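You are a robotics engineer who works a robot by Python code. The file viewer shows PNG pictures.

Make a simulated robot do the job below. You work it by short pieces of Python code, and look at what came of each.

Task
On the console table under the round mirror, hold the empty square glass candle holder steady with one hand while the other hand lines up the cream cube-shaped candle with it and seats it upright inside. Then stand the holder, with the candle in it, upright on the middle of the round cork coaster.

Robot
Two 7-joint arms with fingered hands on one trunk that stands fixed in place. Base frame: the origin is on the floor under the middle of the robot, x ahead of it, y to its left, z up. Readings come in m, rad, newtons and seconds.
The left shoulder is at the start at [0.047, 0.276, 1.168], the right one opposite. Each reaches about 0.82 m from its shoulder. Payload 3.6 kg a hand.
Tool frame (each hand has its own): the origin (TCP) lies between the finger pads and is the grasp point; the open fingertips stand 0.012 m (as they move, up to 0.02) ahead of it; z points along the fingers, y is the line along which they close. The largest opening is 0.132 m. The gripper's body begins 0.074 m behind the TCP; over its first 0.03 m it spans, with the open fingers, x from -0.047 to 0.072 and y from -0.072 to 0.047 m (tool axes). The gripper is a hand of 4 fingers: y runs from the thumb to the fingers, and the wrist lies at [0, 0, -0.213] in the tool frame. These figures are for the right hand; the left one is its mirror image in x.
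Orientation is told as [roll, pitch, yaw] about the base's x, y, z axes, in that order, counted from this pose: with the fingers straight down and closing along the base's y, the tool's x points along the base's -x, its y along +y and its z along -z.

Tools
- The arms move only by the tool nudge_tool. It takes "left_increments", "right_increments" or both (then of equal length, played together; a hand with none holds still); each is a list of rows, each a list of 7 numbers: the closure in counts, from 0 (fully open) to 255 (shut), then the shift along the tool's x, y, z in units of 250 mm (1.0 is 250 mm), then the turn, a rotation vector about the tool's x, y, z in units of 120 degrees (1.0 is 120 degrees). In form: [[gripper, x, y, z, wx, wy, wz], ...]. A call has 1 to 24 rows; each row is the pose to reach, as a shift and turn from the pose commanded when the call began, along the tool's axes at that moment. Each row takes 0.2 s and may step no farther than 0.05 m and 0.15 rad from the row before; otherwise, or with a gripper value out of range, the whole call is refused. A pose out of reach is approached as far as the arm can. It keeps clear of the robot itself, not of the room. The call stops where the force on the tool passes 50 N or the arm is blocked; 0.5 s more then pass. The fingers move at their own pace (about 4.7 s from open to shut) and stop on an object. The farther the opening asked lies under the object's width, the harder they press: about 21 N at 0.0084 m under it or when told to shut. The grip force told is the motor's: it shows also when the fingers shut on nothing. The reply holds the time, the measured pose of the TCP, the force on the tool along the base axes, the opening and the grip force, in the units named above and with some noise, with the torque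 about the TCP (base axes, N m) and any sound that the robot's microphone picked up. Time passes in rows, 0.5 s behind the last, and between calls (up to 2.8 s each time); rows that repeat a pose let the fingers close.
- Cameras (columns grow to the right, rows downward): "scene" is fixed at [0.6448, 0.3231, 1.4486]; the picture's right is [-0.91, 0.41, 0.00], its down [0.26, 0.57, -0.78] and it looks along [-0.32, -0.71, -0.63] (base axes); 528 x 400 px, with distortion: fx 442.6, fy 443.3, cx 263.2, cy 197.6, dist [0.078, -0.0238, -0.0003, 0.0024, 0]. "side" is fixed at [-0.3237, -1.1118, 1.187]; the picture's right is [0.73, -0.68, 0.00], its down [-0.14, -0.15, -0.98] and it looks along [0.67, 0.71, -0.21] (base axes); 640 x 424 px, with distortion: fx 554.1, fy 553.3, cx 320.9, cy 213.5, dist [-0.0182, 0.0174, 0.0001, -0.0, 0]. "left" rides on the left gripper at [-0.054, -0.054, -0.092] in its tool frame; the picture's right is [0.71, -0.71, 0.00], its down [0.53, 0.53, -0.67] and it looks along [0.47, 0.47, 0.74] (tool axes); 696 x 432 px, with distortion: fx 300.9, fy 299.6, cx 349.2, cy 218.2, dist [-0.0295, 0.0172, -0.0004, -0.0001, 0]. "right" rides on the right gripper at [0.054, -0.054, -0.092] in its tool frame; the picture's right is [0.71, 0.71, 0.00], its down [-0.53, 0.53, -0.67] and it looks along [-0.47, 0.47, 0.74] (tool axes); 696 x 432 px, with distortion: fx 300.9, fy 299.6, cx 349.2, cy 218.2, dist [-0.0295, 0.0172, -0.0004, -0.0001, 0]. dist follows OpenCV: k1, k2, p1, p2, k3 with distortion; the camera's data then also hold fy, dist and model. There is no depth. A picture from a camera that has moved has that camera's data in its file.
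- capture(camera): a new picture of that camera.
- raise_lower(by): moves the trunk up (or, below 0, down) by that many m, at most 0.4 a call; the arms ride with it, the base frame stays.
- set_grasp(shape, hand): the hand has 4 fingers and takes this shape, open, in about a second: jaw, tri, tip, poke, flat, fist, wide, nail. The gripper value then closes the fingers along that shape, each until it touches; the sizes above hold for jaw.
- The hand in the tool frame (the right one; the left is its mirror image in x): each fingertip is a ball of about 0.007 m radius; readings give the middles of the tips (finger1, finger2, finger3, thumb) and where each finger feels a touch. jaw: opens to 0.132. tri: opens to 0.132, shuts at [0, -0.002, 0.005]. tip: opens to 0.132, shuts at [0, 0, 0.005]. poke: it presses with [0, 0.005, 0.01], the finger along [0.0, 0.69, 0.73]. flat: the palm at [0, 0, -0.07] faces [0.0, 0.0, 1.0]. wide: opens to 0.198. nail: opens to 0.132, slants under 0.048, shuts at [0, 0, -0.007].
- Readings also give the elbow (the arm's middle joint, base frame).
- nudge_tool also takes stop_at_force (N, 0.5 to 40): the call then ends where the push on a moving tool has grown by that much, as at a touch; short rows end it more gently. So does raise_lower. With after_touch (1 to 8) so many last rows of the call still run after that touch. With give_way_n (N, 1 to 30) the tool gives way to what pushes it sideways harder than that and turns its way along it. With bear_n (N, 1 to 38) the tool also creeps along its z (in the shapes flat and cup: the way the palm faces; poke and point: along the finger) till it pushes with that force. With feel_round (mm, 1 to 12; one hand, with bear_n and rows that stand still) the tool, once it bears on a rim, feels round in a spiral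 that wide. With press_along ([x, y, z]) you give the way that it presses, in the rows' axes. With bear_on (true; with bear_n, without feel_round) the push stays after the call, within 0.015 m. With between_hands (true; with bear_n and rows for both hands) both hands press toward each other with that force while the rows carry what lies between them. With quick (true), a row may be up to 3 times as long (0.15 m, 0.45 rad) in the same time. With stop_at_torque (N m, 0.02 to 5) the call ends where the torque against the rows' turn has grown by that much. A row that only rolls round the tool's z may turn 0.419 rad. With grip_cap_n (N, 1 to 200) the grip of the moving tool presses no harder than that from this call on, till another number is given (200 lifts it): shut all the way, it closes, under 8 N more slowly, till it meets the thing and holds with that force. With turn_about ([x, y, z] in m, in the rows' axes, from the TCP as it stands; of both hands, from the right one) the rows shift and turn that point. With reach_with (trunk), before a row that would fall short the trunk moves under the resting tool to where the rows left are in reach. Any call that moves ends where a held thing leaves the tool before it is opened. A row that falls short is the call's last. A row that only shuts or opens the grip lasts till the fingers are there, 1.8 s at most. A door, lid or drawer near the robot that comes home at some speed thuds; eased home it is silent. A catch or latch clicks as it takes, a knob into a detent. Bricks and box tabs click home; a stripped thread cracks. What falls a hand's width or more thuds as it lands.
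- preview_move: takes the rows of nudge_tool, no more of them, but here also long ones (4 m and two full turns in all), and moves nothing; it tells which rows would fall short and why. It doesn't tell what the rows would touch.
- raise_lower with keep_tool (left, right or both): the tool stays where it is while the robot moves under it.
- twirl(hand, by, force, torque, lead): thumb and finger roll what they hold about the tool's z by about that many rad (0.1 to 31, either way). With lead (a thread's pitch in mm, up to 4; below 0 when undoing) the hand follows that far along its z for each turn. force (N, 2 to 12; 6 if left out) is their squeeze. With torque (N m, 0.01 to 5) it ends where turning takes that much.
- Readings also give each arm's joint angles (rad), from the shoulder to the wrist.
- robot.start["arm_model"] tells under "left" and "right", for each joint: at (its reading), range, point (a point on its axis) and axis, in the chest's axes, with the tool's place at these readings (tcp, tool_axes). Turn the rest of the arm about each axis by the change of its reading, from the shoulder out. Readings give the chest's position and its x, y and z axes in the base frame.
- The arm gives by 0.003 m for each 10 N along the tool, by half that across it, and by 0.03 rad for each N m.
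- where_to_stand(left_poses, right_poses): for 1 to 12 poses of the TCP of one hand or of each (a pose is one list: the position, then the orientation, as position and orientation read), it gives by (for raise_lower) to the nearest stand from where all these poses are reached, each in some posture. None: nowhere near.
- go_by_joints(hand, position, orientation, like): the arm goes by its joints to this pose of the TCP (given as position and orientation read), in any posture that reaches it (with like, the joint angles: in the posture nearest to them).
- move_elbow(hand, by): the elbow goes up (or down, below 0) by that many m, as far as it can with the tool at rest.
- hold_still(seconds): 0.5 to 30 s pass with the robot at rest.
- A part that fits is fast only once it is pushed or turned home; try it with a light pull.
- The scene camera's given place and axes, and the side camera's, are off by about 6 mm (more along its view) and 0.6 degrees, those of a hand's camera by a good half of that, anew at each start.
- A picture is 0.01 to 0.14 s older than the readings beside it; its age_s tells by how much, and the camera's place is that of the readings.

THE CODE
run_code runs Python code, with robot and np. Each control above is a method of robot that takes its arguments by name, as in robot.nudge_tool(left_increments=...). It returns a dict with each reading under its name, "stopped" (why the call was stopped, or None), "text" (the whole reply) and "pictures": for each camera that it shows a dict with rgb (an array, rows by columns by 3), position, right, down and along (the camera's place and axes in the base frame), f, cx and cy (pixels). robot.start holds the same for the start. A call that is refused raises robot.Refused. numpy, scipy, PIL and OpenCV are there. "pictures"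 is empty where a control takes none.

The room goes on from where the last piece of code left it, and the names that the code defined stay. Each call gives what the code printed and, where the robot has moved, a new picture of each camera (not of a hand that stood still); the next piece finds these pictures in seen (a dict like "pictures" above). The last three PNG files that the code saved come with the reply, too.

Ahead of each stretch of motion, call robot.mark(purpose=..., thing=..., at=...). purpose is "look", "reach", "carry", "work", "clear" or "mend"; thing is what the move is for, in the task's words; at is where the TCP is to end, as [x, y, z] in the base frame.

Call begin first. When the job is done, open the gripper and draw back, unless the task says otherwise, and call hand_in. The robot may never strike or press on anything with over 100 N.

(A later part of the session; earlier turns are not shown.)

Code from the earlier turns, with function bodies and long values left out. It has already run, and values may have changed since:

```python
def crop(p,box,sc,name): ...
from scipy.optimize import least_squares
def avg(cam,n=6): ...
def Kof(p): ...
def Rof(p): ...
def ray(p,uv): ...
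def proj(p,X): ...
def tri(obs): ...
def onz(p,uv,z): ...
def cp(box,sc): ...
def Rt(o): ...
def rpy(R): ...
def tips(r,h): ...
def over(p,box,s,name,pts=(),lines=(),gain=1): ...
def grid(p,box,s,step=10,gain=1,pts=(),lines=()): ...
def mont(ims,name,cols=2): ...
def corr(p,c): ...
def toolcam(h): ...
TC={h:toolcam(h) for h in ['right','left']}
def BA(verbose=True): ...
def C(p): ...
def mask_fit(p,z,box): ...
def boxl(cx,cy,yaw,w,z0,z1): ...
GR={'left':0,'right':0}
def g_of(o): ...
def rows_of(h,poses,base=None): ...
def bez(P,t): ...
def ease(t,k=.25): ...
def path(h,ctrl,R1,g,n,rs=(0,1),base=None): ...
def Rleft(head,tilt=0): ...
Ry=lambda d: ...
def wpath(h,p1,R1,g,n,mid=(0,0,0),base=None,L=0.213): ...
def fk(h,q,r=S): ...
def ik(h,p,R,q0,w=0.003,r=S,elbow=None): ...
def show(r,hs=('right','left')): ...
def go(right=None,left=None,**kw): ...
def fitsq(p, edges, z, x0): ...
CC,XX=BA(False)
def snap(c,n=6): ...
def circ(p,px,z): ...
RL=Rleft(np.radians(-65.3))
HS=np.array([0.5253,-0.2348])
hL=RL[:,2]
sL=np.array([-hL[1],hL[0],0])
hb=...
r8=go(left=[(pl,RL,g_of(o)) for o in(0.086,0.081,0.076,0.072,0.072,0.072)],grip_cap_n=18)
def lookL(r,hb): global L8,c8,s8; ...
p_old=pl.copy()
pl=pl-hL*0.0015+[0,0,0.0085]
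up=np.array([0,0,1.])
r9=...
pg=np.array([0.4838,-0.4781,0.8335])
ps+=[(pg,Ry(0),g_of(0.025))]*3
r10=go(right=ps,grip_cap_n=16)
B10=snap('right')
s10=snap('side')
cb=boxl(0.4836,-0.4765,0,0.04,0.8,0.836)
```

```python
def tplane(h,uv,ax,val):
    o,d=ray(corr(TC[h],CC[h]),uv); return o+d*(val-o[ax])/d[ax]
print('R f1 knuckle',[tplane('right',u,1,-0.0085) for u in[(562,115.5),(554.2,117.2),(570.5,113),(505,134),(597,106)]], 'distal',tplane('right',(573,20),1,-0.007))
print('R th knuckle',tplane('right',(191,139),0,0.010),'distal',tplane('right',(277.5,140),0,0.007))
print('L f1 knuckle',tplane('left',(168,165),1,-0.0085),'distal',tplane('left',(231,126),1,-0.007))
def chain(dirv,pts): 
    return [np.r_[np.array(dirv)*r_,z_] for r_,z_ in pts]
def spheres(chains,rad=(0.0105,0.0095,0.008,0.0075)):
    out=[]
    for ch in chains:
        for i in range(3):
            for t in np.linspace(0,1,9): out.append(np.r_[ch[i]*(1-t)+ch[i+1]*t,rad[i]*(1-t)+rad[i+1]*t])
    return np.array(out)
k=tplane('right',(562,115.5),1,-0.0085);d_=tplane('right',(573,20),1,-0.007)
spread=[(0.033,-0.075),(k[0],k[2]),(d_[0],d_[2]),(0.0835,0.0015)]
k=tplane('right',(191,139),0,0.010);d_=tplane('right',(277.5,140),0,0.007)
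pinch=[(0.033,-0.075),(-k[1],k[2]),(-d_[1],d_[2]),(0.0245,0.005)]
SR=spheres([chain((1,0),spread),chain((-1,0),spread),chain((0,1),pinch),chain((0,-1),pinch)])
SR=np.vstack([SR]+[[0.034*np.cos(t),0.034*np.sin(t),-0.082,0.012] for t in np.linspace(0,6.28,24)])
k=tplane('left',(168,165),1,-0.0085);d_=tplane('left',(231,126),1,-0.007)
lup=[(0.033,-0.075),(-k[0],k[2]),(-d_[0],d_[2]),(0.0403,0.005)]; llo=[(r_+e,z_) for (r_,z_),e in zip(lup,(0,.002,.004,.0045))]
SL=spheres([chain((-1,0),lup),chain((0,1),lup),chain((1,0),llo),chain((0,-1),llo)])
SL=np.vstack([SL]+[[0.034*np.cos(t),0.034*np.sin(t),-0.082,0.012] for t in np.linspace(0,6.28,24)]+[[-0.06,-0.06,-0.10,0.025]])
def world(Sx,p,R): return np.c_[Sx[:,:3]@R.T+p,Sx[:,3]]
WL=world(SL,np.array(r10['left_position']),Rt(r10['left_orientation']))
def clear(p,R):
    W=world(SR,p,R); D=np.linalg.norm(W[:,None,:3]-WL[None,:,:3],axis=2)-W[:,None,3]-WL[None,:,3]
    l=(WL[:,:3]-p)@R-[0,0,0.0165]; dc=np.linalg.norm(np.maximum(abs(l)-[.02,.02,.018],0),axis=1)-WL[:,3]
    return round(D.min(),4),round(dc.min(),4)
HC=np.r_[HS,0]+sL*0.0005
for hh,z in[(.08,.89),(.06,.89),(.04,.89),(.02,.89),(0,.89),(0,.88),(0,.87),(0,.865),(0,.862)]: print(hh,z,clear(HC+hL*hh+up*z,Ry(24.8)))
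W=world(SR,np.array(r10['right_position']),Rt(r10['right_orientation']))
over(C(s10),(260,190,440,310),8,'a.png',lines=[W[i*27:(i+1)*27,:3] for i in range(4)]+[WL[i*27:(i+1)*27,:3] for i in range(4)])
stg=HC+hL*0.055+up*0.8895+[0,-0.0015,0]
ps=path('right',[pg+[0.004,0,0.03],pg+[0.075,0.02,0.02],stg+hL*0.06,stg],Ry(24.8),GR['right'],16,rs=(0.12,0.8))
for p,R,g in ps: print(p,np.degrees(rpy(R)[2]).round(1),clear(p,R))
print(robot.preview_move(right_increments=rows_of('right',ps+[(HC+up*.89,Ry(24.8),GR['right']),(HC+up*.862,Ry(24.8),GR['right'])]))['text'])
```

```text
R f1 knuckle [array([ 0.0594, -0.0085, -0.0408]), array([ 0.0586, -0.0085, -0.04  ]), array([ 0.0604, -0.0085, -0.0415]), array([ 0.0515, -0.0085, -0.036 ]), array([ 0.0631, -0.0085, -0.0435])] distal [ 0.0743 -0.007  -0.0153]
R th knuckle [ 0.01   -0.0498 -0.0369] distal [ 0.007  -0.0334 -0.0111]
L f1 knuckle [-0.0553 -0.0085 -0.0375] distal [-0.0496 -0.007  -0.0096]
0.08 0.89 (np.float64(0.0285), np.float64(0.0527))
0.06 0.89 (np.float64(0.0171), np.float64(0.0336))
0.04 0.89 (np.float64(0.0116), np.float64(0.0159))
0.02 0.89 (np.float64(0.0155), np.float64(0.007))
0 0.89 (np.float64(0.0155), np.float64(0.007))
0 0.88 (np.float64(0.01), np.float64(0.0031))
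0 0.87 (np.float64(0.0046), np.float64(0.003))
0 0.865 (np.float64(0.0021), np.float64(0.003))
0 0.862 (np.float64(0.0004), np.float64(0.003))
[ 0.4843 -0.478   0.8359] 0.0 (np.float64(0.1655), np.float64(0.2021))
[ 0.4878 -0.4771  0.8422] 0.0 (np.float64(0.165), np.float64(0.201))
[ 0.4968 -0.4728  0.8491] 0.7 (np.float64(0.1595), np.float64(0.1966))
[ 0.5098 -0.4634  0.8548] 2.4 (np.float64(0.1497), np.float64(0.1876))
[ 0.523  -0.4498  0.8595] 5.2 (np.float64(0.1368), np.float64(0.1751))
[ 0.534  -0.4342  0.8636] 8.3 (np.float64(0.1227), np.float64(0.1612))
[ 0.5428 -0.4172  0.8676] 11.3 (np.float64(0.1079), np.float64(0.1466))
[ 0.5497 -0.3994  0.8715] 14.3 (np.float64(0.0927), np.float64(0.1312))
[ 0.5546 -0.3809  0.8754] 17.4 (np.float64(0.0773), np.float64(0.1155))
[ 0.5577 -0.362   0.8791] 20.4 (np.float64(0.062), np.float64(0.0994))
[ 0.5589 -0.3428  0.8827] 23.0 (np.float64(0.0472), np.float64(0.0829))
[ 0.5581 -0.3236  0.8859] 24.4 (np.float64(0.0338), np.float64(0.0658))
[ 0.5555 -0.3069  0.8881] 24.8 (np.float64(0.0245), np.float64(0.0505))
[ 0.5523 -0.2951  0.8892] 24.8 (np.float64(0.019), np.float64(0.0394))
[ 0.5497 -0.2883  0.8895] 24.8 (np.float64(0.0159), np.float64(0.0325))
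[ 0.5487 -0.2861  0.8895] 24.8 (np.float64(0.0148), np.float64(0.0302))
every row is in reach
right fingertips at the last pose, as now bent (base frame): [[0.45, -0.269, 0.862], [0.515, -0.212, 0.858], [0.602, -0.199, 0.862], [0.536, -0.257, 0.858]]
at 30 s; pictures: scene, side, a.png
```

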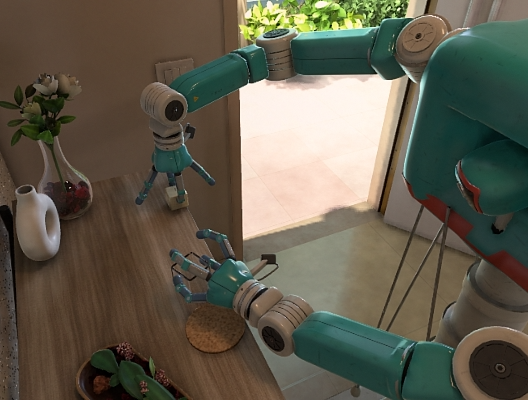

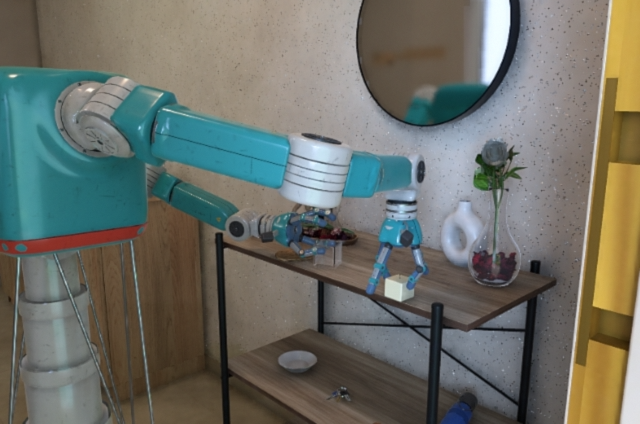

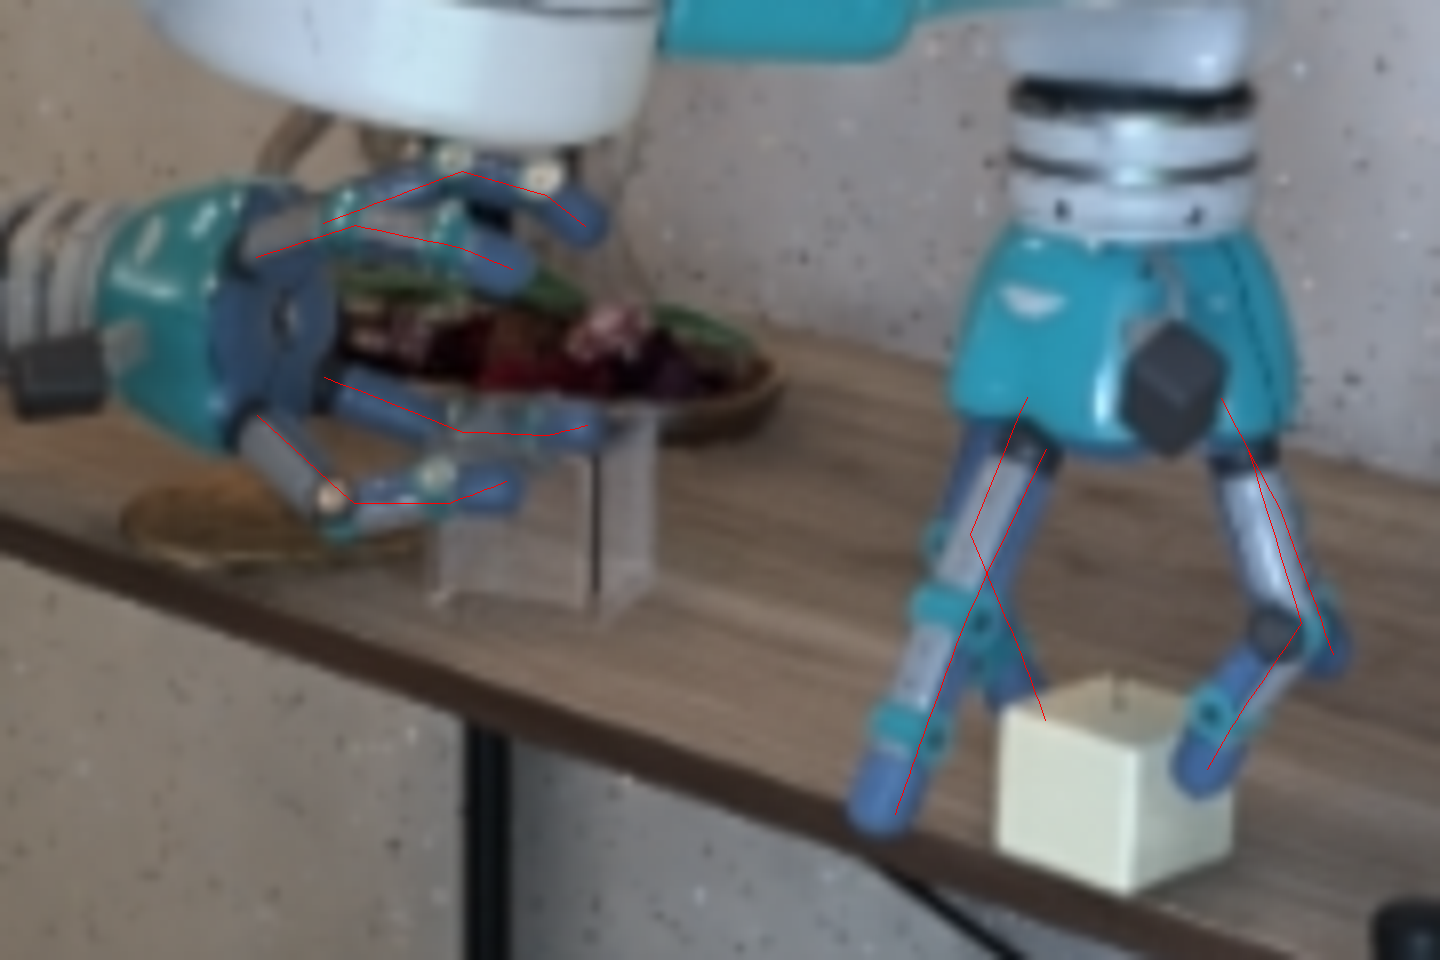

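```python
robot.mark(purpose='carry',thing='cream cube-shaped candle',at=list(HC+up*0.888))
r11=go(right=ps)
print(r11['left_finger_force'],r11['left_position'],r11['left_fingertips'],r11.get('left_touch'))
def cbox(r,off=(0.0005,0.0,0.0165),Rr=np.eye(3)):
    R=Rt(r['right_orientation']); return [[np.array(r['right_position'])+R@(np.array(off)+Rr@v) for v in L] for L in boxl(0,0,0,0.04,-0.018,0.018)]
def look2(r,hb,rbox=(230,70,460,280)):
    global BR,BL,BS,BC
    BR=snap('right');BL=snap('left');BS=snap('side');BC=snap('scene'); L=hb+cbox(r)
    grid(C(BR),rbox,5,10,1.3,lines=L).save('a.png')
    grid(C(BL),(220,0,540,320),4,10,1.4,lines=L).save('b.png')
    mont([grid(C(BS),(290,185,380,275),9,10,1.3,lines=L),grid(C(BC),(140,195,240,305),8,10,1.5,lines=L)],'c.png')
look2(r11,hb,(230,70,520,280))
```

```text
right err [ 0.0004 -0.0002  0.001 ] [ 0.0028  0.0035 -0.0028]
stopped: None
time: 33.9
right_position: [0.5491, -0.2863, 0.8905]
right_orientation: [0.004, 0.002, 0.43]
right_contact_force: [0.5, -0.4, -0.2]
right_torque: [-0.02, 0.03, 0.0]
right_opening: 0.038
right_finger_force: 16.7
right_shape: tip
right_fingertips: [[0.0781, -0.0008, 0.0033], [-0.0001, 0.0236, 0.0049], [-0.0851, -0.0001, -0.0002], [0.0001, -0.0247, 0.0055]]
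right_touch: [-, [0.0001, 0.021, 0.0052], -, [0.0001, -0.0216, 0.0049]]
right_joint angles: [1.121, 0.822, -0.908, 1.342, -1.834, 1.658, 1.805]
right_elbow: [0.3019, -0.4404, 1.0885]
right joints allow a turn about the tool's z of: [1.222, -4.712]
chest position: [0.0072, 0.0012, 1.1462]
5.6 [0.5255, -0.231, 0.8756] [[-0.0412, 0.0005, 0.0064], [-0.0002, 0.0407, 0.0041], [0.0442, -0.0003, 0.0047], [0.0, -0.0448, 0.0052]] [None, None, [0.041, -0.0038, 0.005], [0.0047, -0.0418, 0.005]]
at 34 s; pictures: scene, right, side, a.png, b.png, c.png
```

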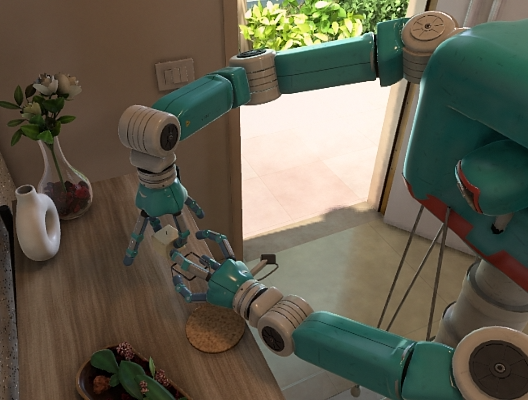

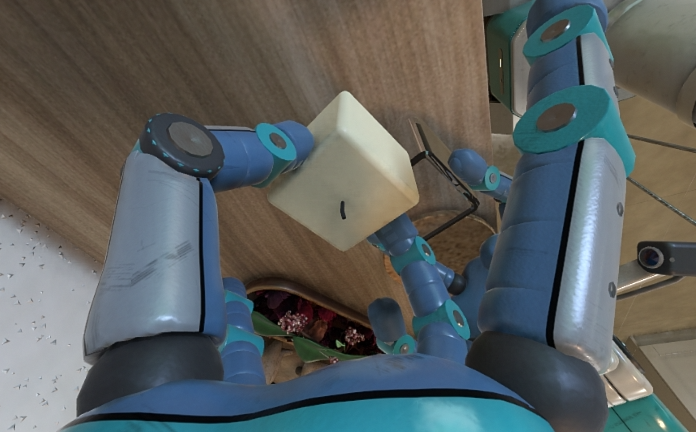

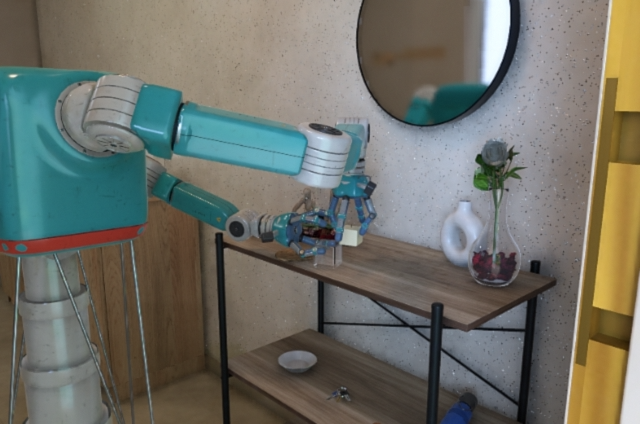

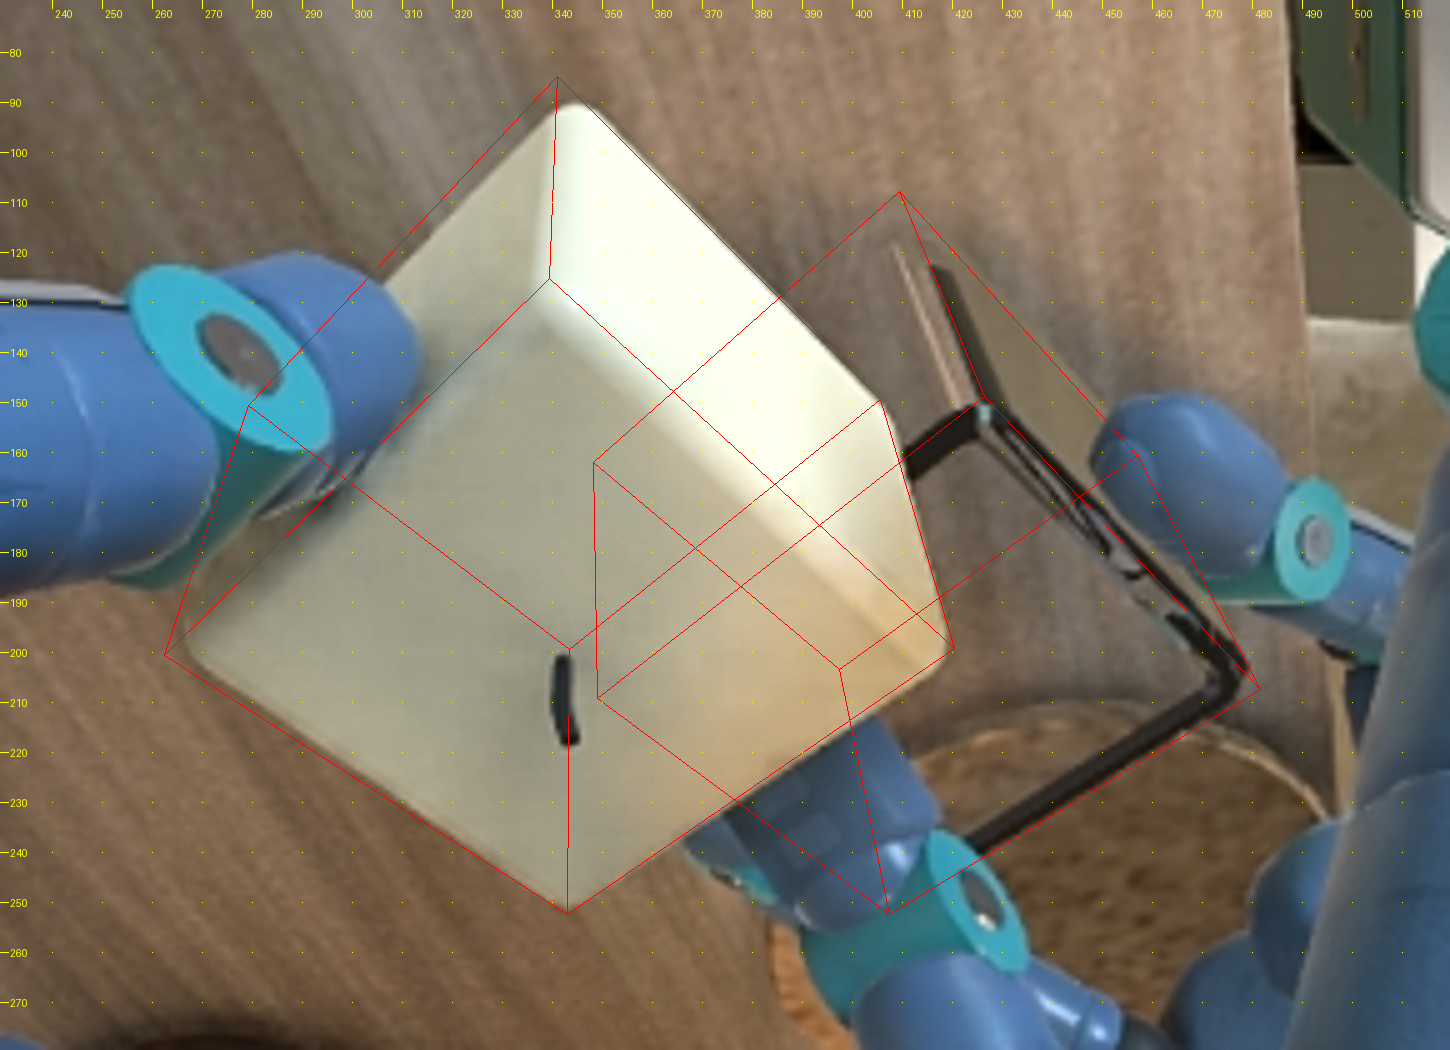

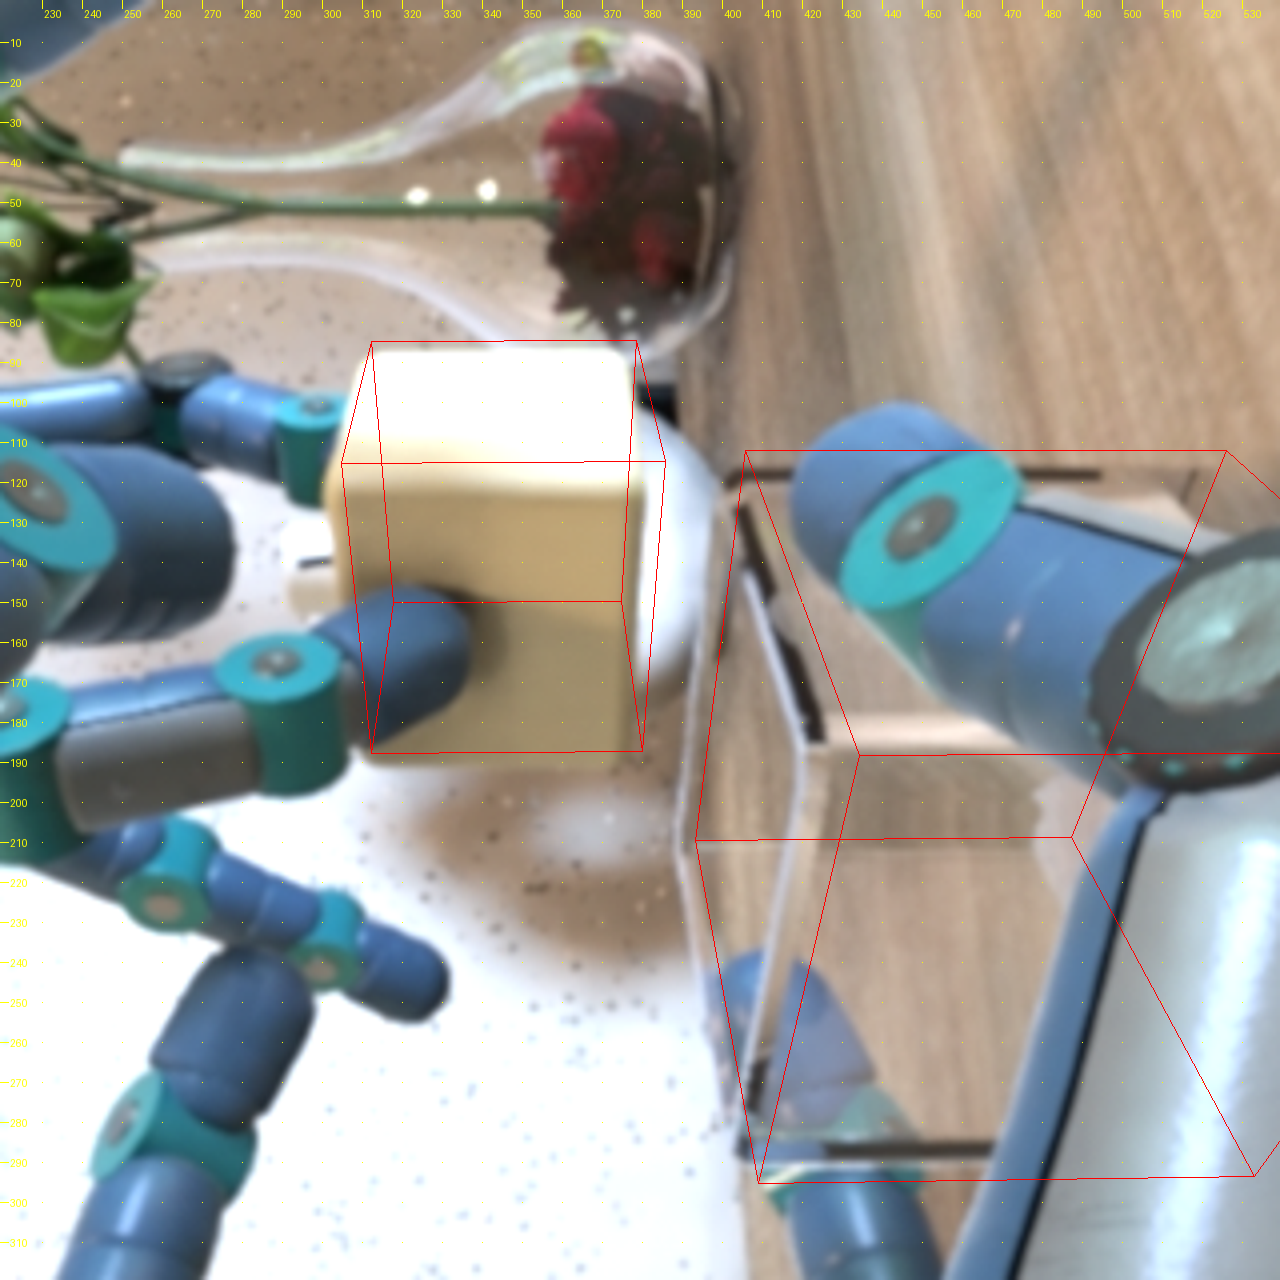

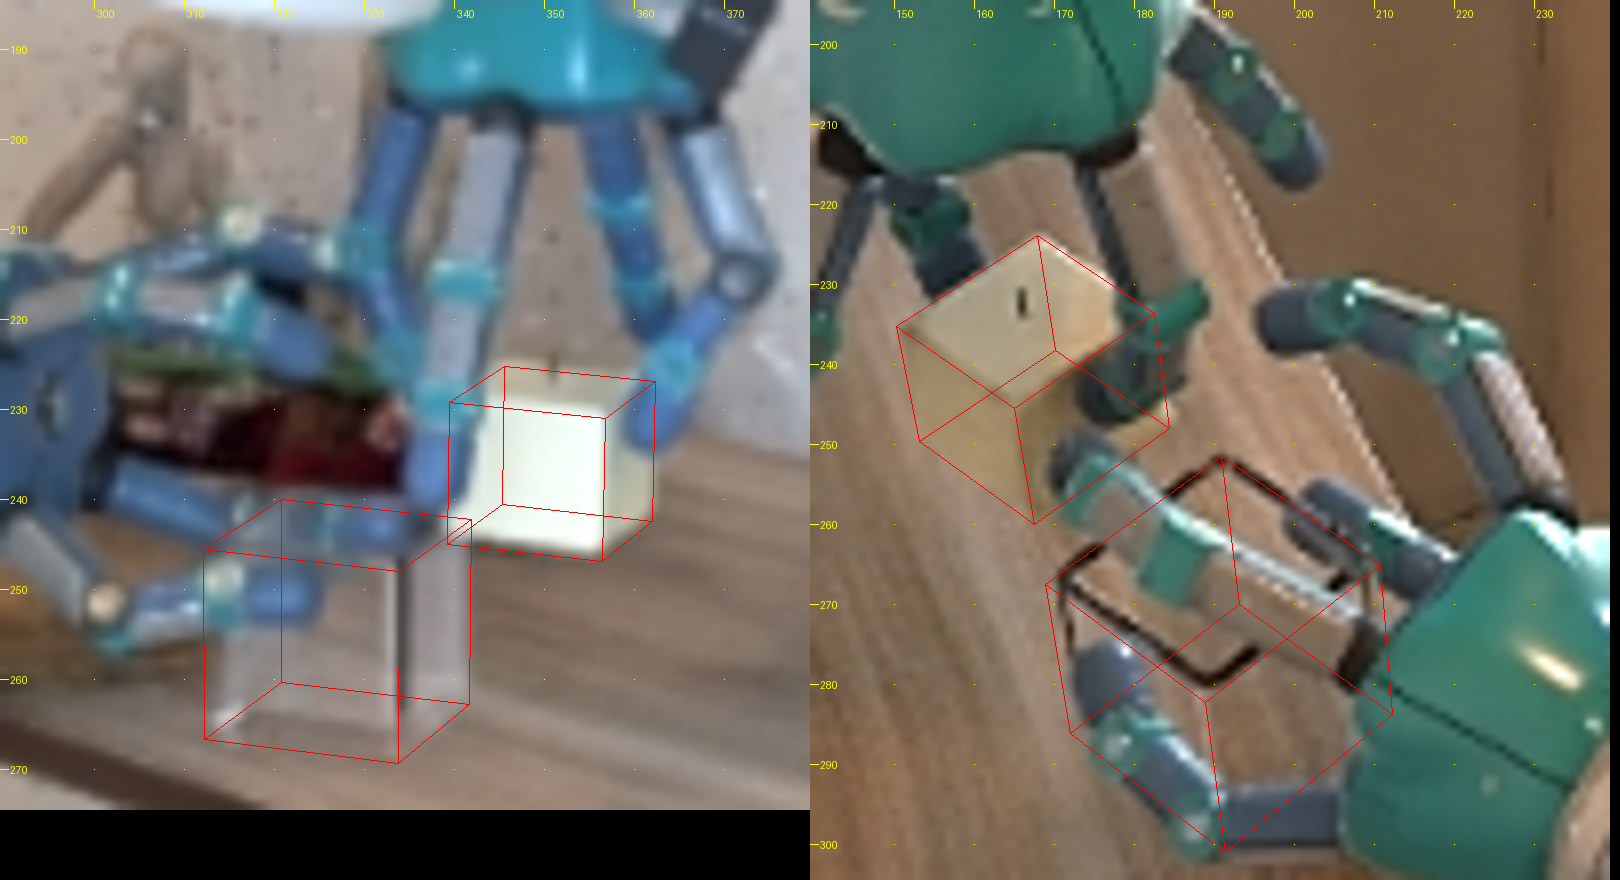

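```python
pt=np.array([0.5259,-0.2354,0.887])
robot.mark(purpose='carry',thing='cream cube-shaped candle',at=list(pt))
r12=go(right=path('right',[pt+hL*0.01+up*0.0025,pt],Ry(24.8),GR['right'],7))
print(r12['left_finger_force'],r12['left_position'],r12['left_fingertips'],r12.get('left_touch'))
def look2(r,hb,rbox=(230,50,460,280),ov=True):
    global BR,BL,BS,BC
    BR=snap('right');BL=snap('left');BS=snap('side');BC=snap('scene'); L=hb+cbox(r,(0.0003,0.0008,0.016)) if ov else []
    grid(C(BR),rbox,5,10,1.3,lines=L).save('a.png')
    grid(C(BL),(230,70,540,330),5,10,1.2).save('b.png')
    mont([grid(C(BS),(280,185,370,275),9,10,1.3),grid(C(BC),(140,195,240,305),8,10,1.5)],'c.png')
look2(r12,hb)
```

```text
right err [0.0002 0.001  0.0009] [ 0.001   0.0027 -0.0028]
stopped: None
time: 35.8
right_position: [0.5261, -0.2344, 0.8879]
right_orientation: [0.002, 0.002, 0.43]
right_contact_force: [1.2, -0.2, -0.5]
right_torque: [0.01, 0.03, 0.0]
right_opening: 0.0378
right_finger_force: 16.2
right_shape: tip
right_fingertips: [[0.0781, -0.0008, 0.0033], [0.0007, 0.0249, 0.0048], [-0.0851, -0.0001, -0.0002], [-0.0004, -0.0247, 0.0042]]
right_touch: [-, [-0.0001, 0.0208, 0.0044], -, [-0.0003, -0.0216, 0.0036]]
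right_joint angles: [1.117, 0.771, -0.925, 1.466, -1.85, 1.679, 1.969]
right_elbow: [0.3098, -0.427, 1.0804]
right joints allow a turn about the tool's z of: [1.222, -4.887]
chest position: [0.0072, 0.0012, 1.1462]
5.2 [0.5255, -0.231, 0.8755] [[-0.0408, 0.0001, 0.005], [-0.0002, 0.0407, 0.0041], [0.0442, -0.0003, 0.0047], [0.0, -0.0448, 0.0052]] [None, None, [0.0405, -0.0033, 0.0049], [0.004, -0.0419, 0.0047]]
at 36 s; pictures: scene, right, side, a.png, b.png, c.png
```

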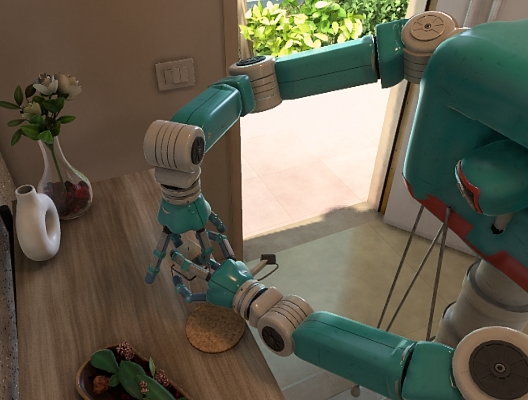

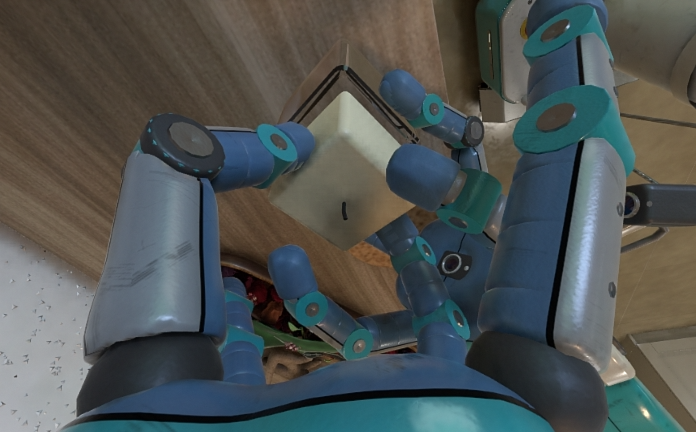

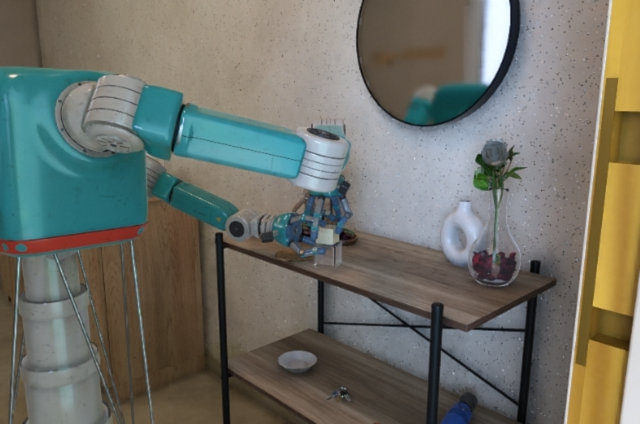

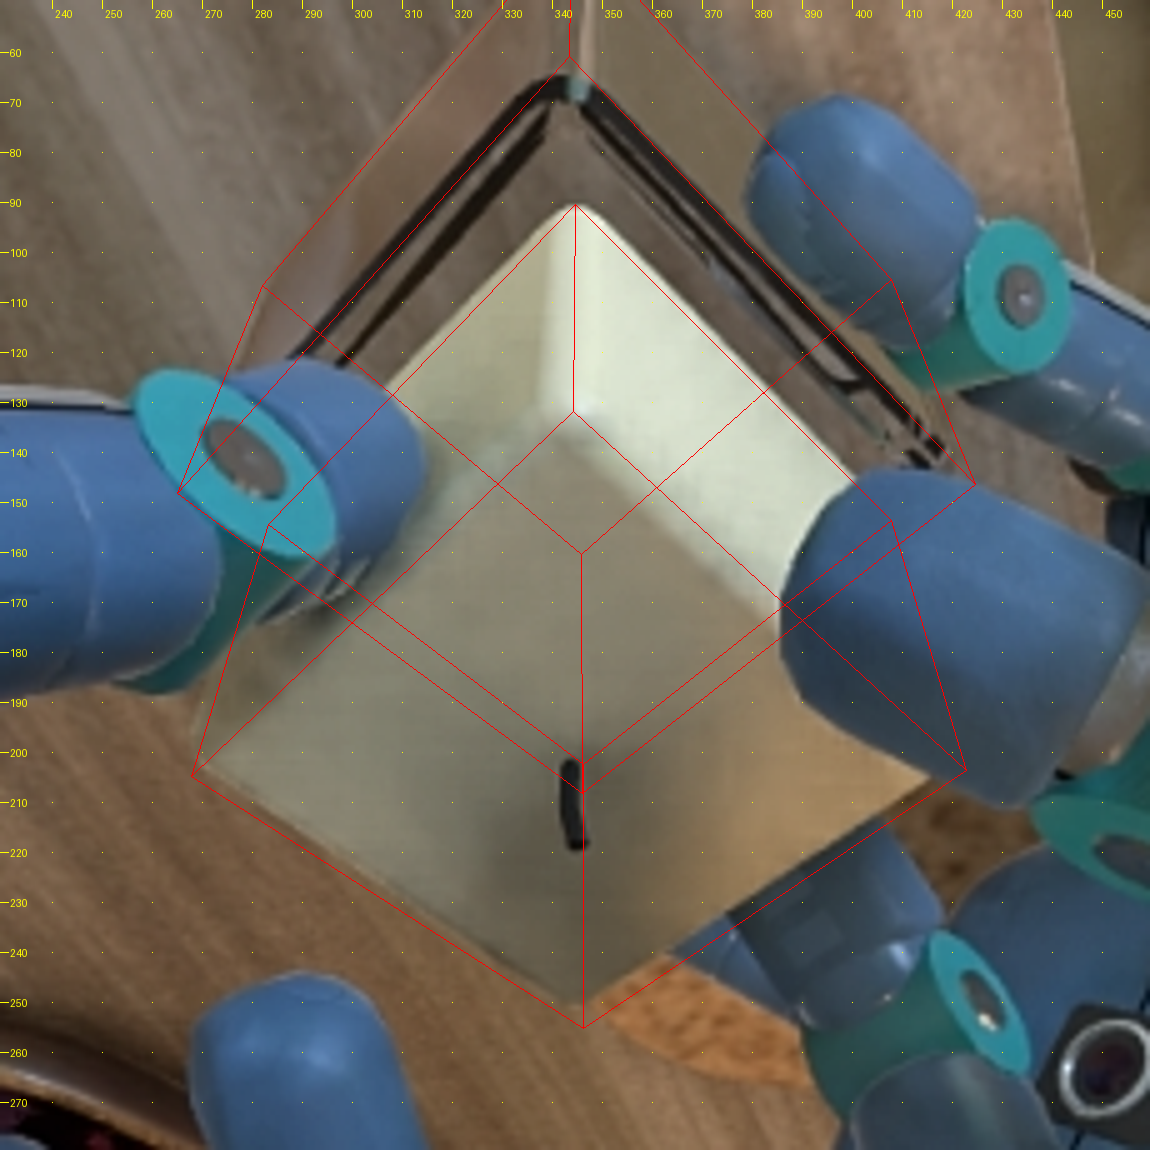

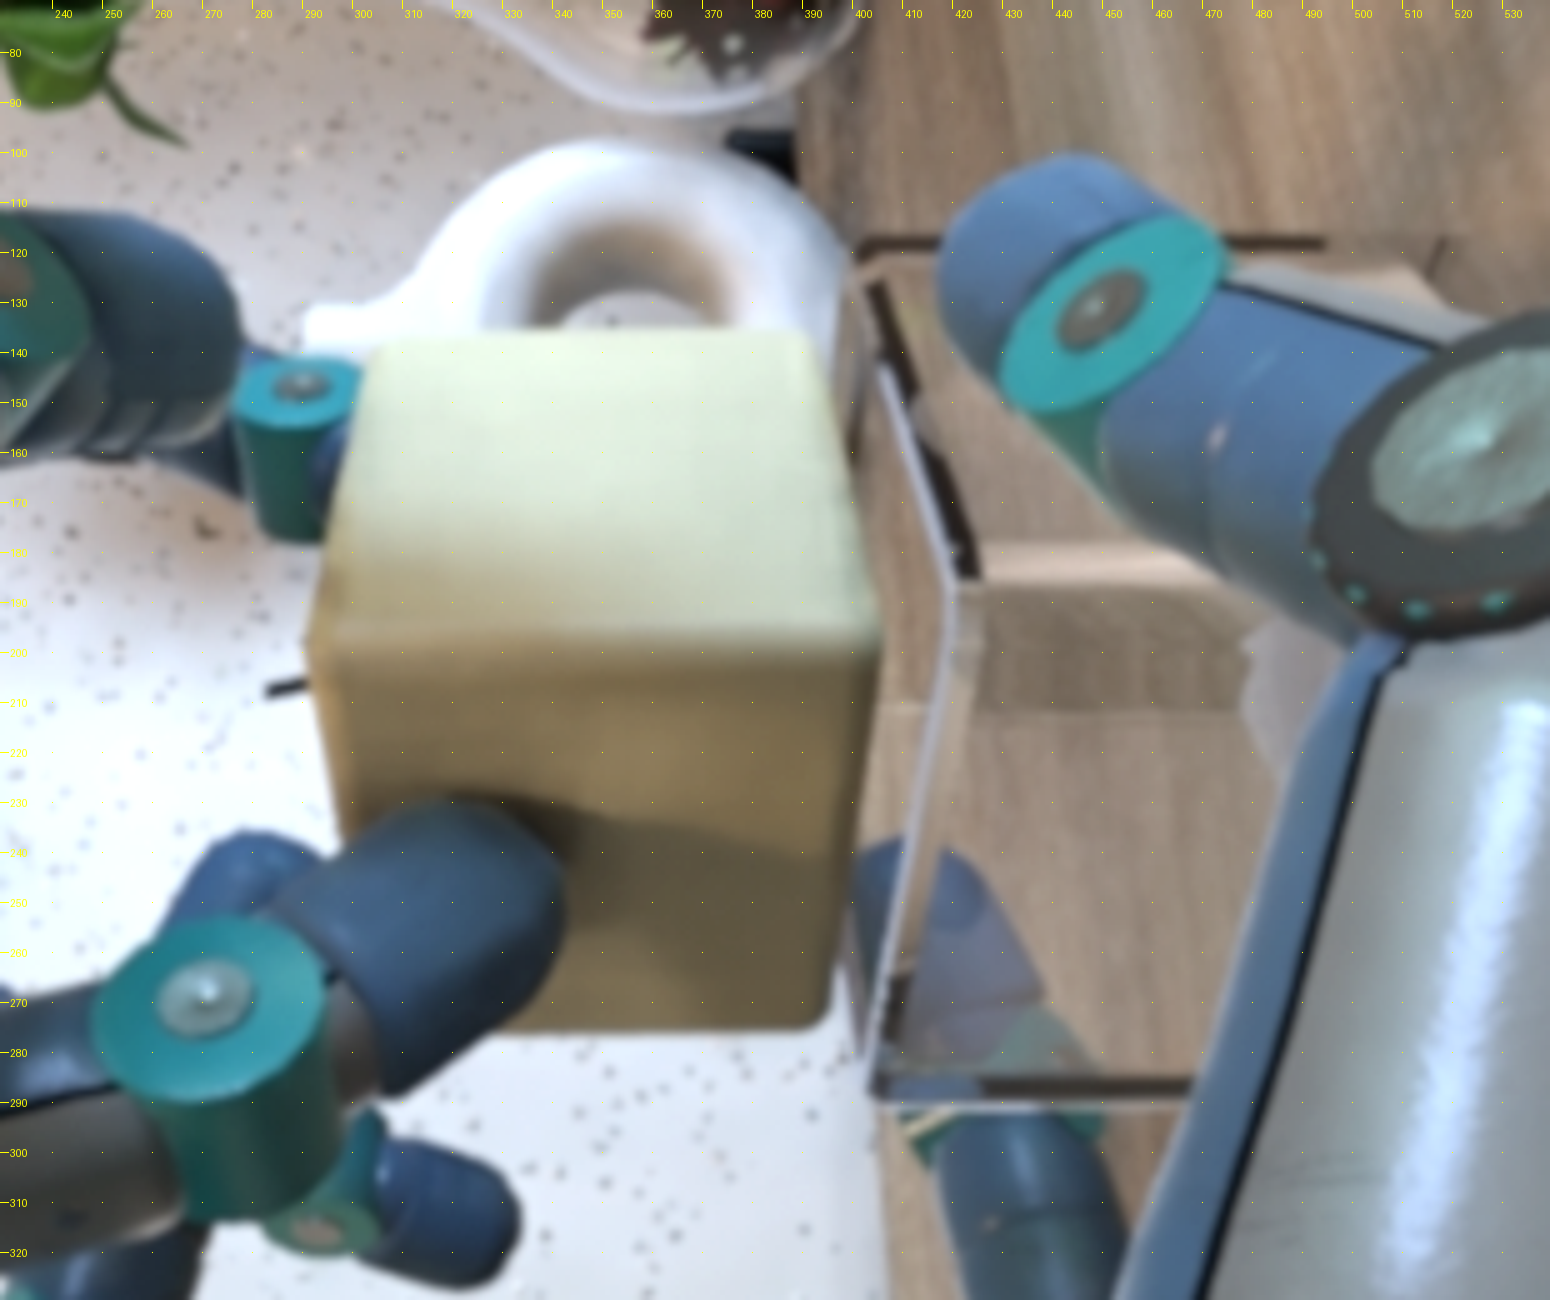

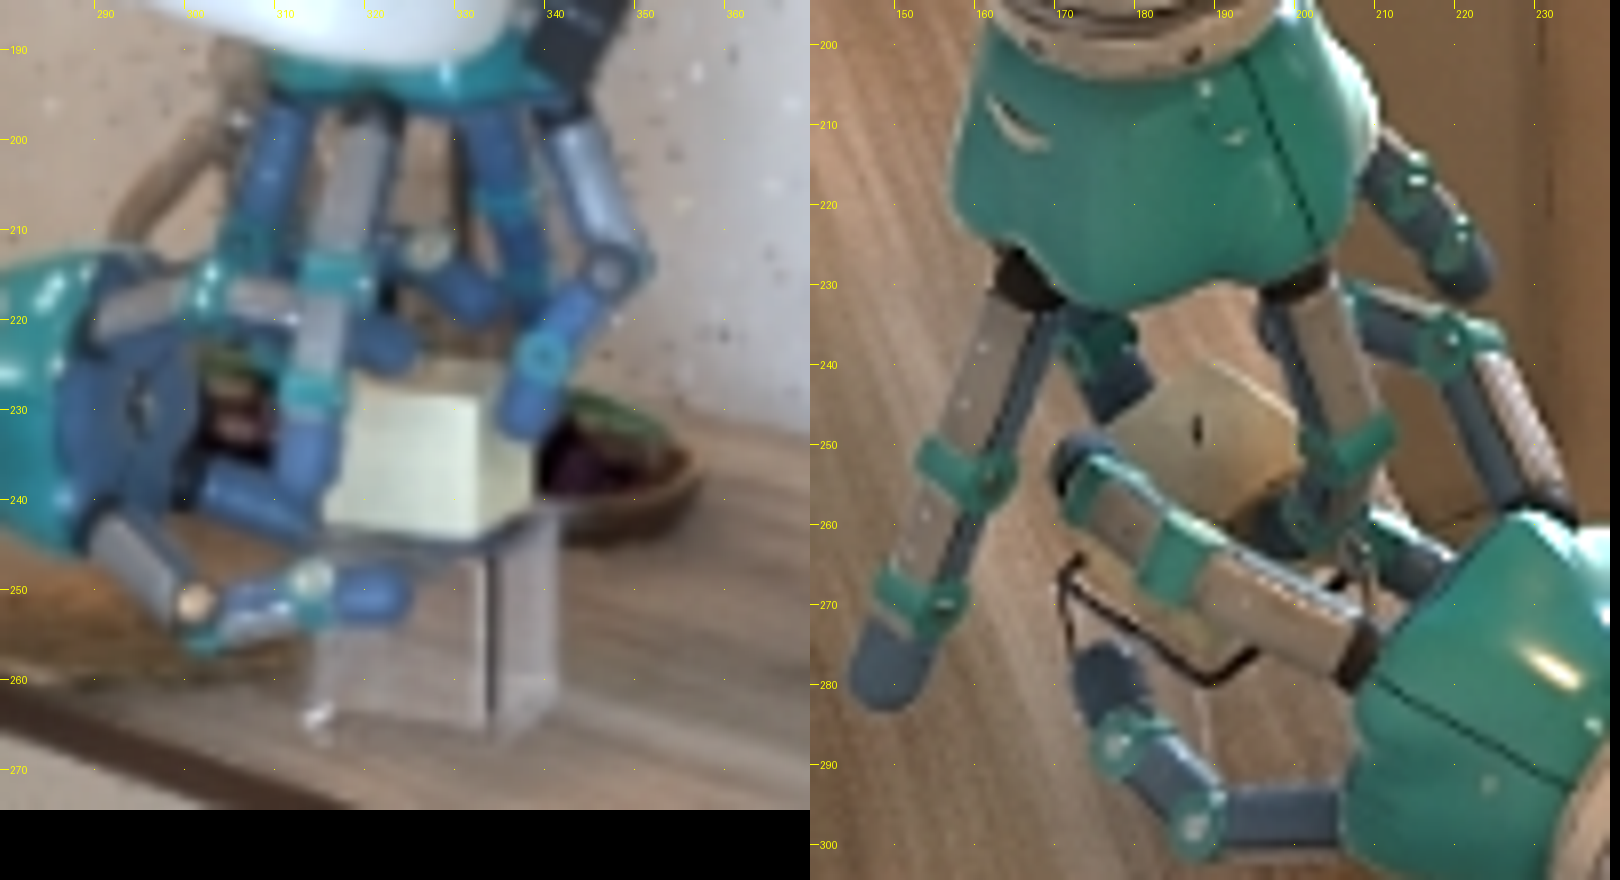

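```python
def loc(p,uv,z): v=onz(C(p),uv,z)-np.r_[HS,0]; return np.array([v@hL,v@sL])*1000
for nm,z,E in(('holder',0.8495,[(335,67),(288,119.5),(349,67.5),(417,138)]),('candle',0.8545,[(340,92.5),(307.5,125.3),(349.5,93),(400.5,144)])):
    print(nm,[loc(BR,u,z).round(1) for u in E])
print('wick',loc(BR,(343.6,202.3),0.8905))
# silhouettes in left camera: rounded square
def sil(p,c,w,rr,z):
    P_=[np.r_[HS,z]+hL*(c[0]+sx*(w/2-rr)+rr*np.cos(t))+sL*(c[1]+sy*(w/2-rr)+rr*np.sin(t)) for sx in(-1,1) for sy in(-1,1) for t in np.linspace(0,6.28,40)]
    v=proj(C(p),P_)[:,1]; return np.array([v.min(),v.max()])
print(least_squares(lambda c:sil(BL,c,.0522,.003,.845)-[116,291.7],[0,0],x_scale=.001).x*1000, least_squares(lambda c:sil(BL,c,.0405,.0015,.86)-[135.3,275.8],[0,0],x_scale=.001).x*1000,least_squares(lambda c:sil(BL,c,.0415,.002,.86)-[135.3,275.8],[0,0],x_scale=.001).x*1000)
```

```text
holder [array([ 26.9, -22.2]), array([26.9,  7.6]), array([ 22.9, -25.9]), array([-20.1, -26.3])]
candle [array([ 20. , -17.8]), array([20.3,  1.6]), array([ 17.2, -20.3]), array([-14.5, -20.3])]
wick [0.5563 0.072 ]
[0.8753 1.0164] [-1.1989  0.2377] [0.4792 1.6407]
at 36 s; pictures: none, as the robot has not moved
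```

```python
pt2=pt+hL*0.0006
robot.mark(purpose='work',thing='cream cube-shaped candle',at=[pt2[0],pt2[1],0.861])
r13=go(right=[(np.r_[pt2[:2],z],Ry(24.8),GR['right']) for z in(0.885,0.8825,0.879,0.875,0.871,0.8675,0.8645,0.8625,0.861)],stop_at_force=3.0)
print(r13['left_finger_force'],r13['left_position'],r13['left_contact_force'],r13['left_fingertips'],r13.get('left_touch'))
look2(r13,hb,ov=False)
grid(C(BL),(0,0,696,432),2,50,1.3).save('a.png')
```

```text
right err [-0.0008  0.0002  0.0031] [ 0.0024  0.0044 -0.0028]
stopped: stopped in row 9 (right hand): the force on the tool changed by as much as was asked; the commanded pose now lies on the row's line, as far along as the tool got
time: 38.4
right_position: [0.5254, -0.2357, 0.8641]
right_orientation: [0.004, 0.003, 0.43]
right_contact_force: [-0.1, 0.4, -0.1]
right_torque: [0.02, 0.01, -0.01]
right_opening: 0.0378
right_finger_force: 16.4
right_shape: tip
right_fingertips: [[0.0781, -0.0008, 0.0033], [0.0007, 0.0249, 0.0048], [-0.0851, -0.0001, -0.0002], [-0.0004, -0.0247, 0.0042]]
right_touch: [-, [-0.0005, 0.0209, 0.0047], -, [-0.0005, -0.0212, 0.0035]]
right_joint angles: [1.087, 0.754, -0.944, 1.443, -1.876, 1.637, 1.955]
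right_elbow: [0.3074, -0.4265, 1.0689]
right joints allow a turn about the tool's z of: [1.047, -4.887]
chest position: [0.0073, 0.0011, 1.1461]
stopped in row 9 (right hand): the force on the tool changed by as much as was asked; the commanded pose now lies on the row's line, as far along as the tool got
7.0 [0.5242, -0.2306, 0.8749] [0.0, 1.4, -0.5] [[-0.0336, 0.0, 0.0045], [-0.0002, 0.0332, 0.004], [0.0433, 0.0004, 0.0048], [0.0005, -0.044, 0.0056]] [None, None, [0.0402, -0.003, 0.005], [0.0028, -0.041, 0.0058]]
at 38 s; pictures: scene, right, left, side, b.png, c.png, a.png
```

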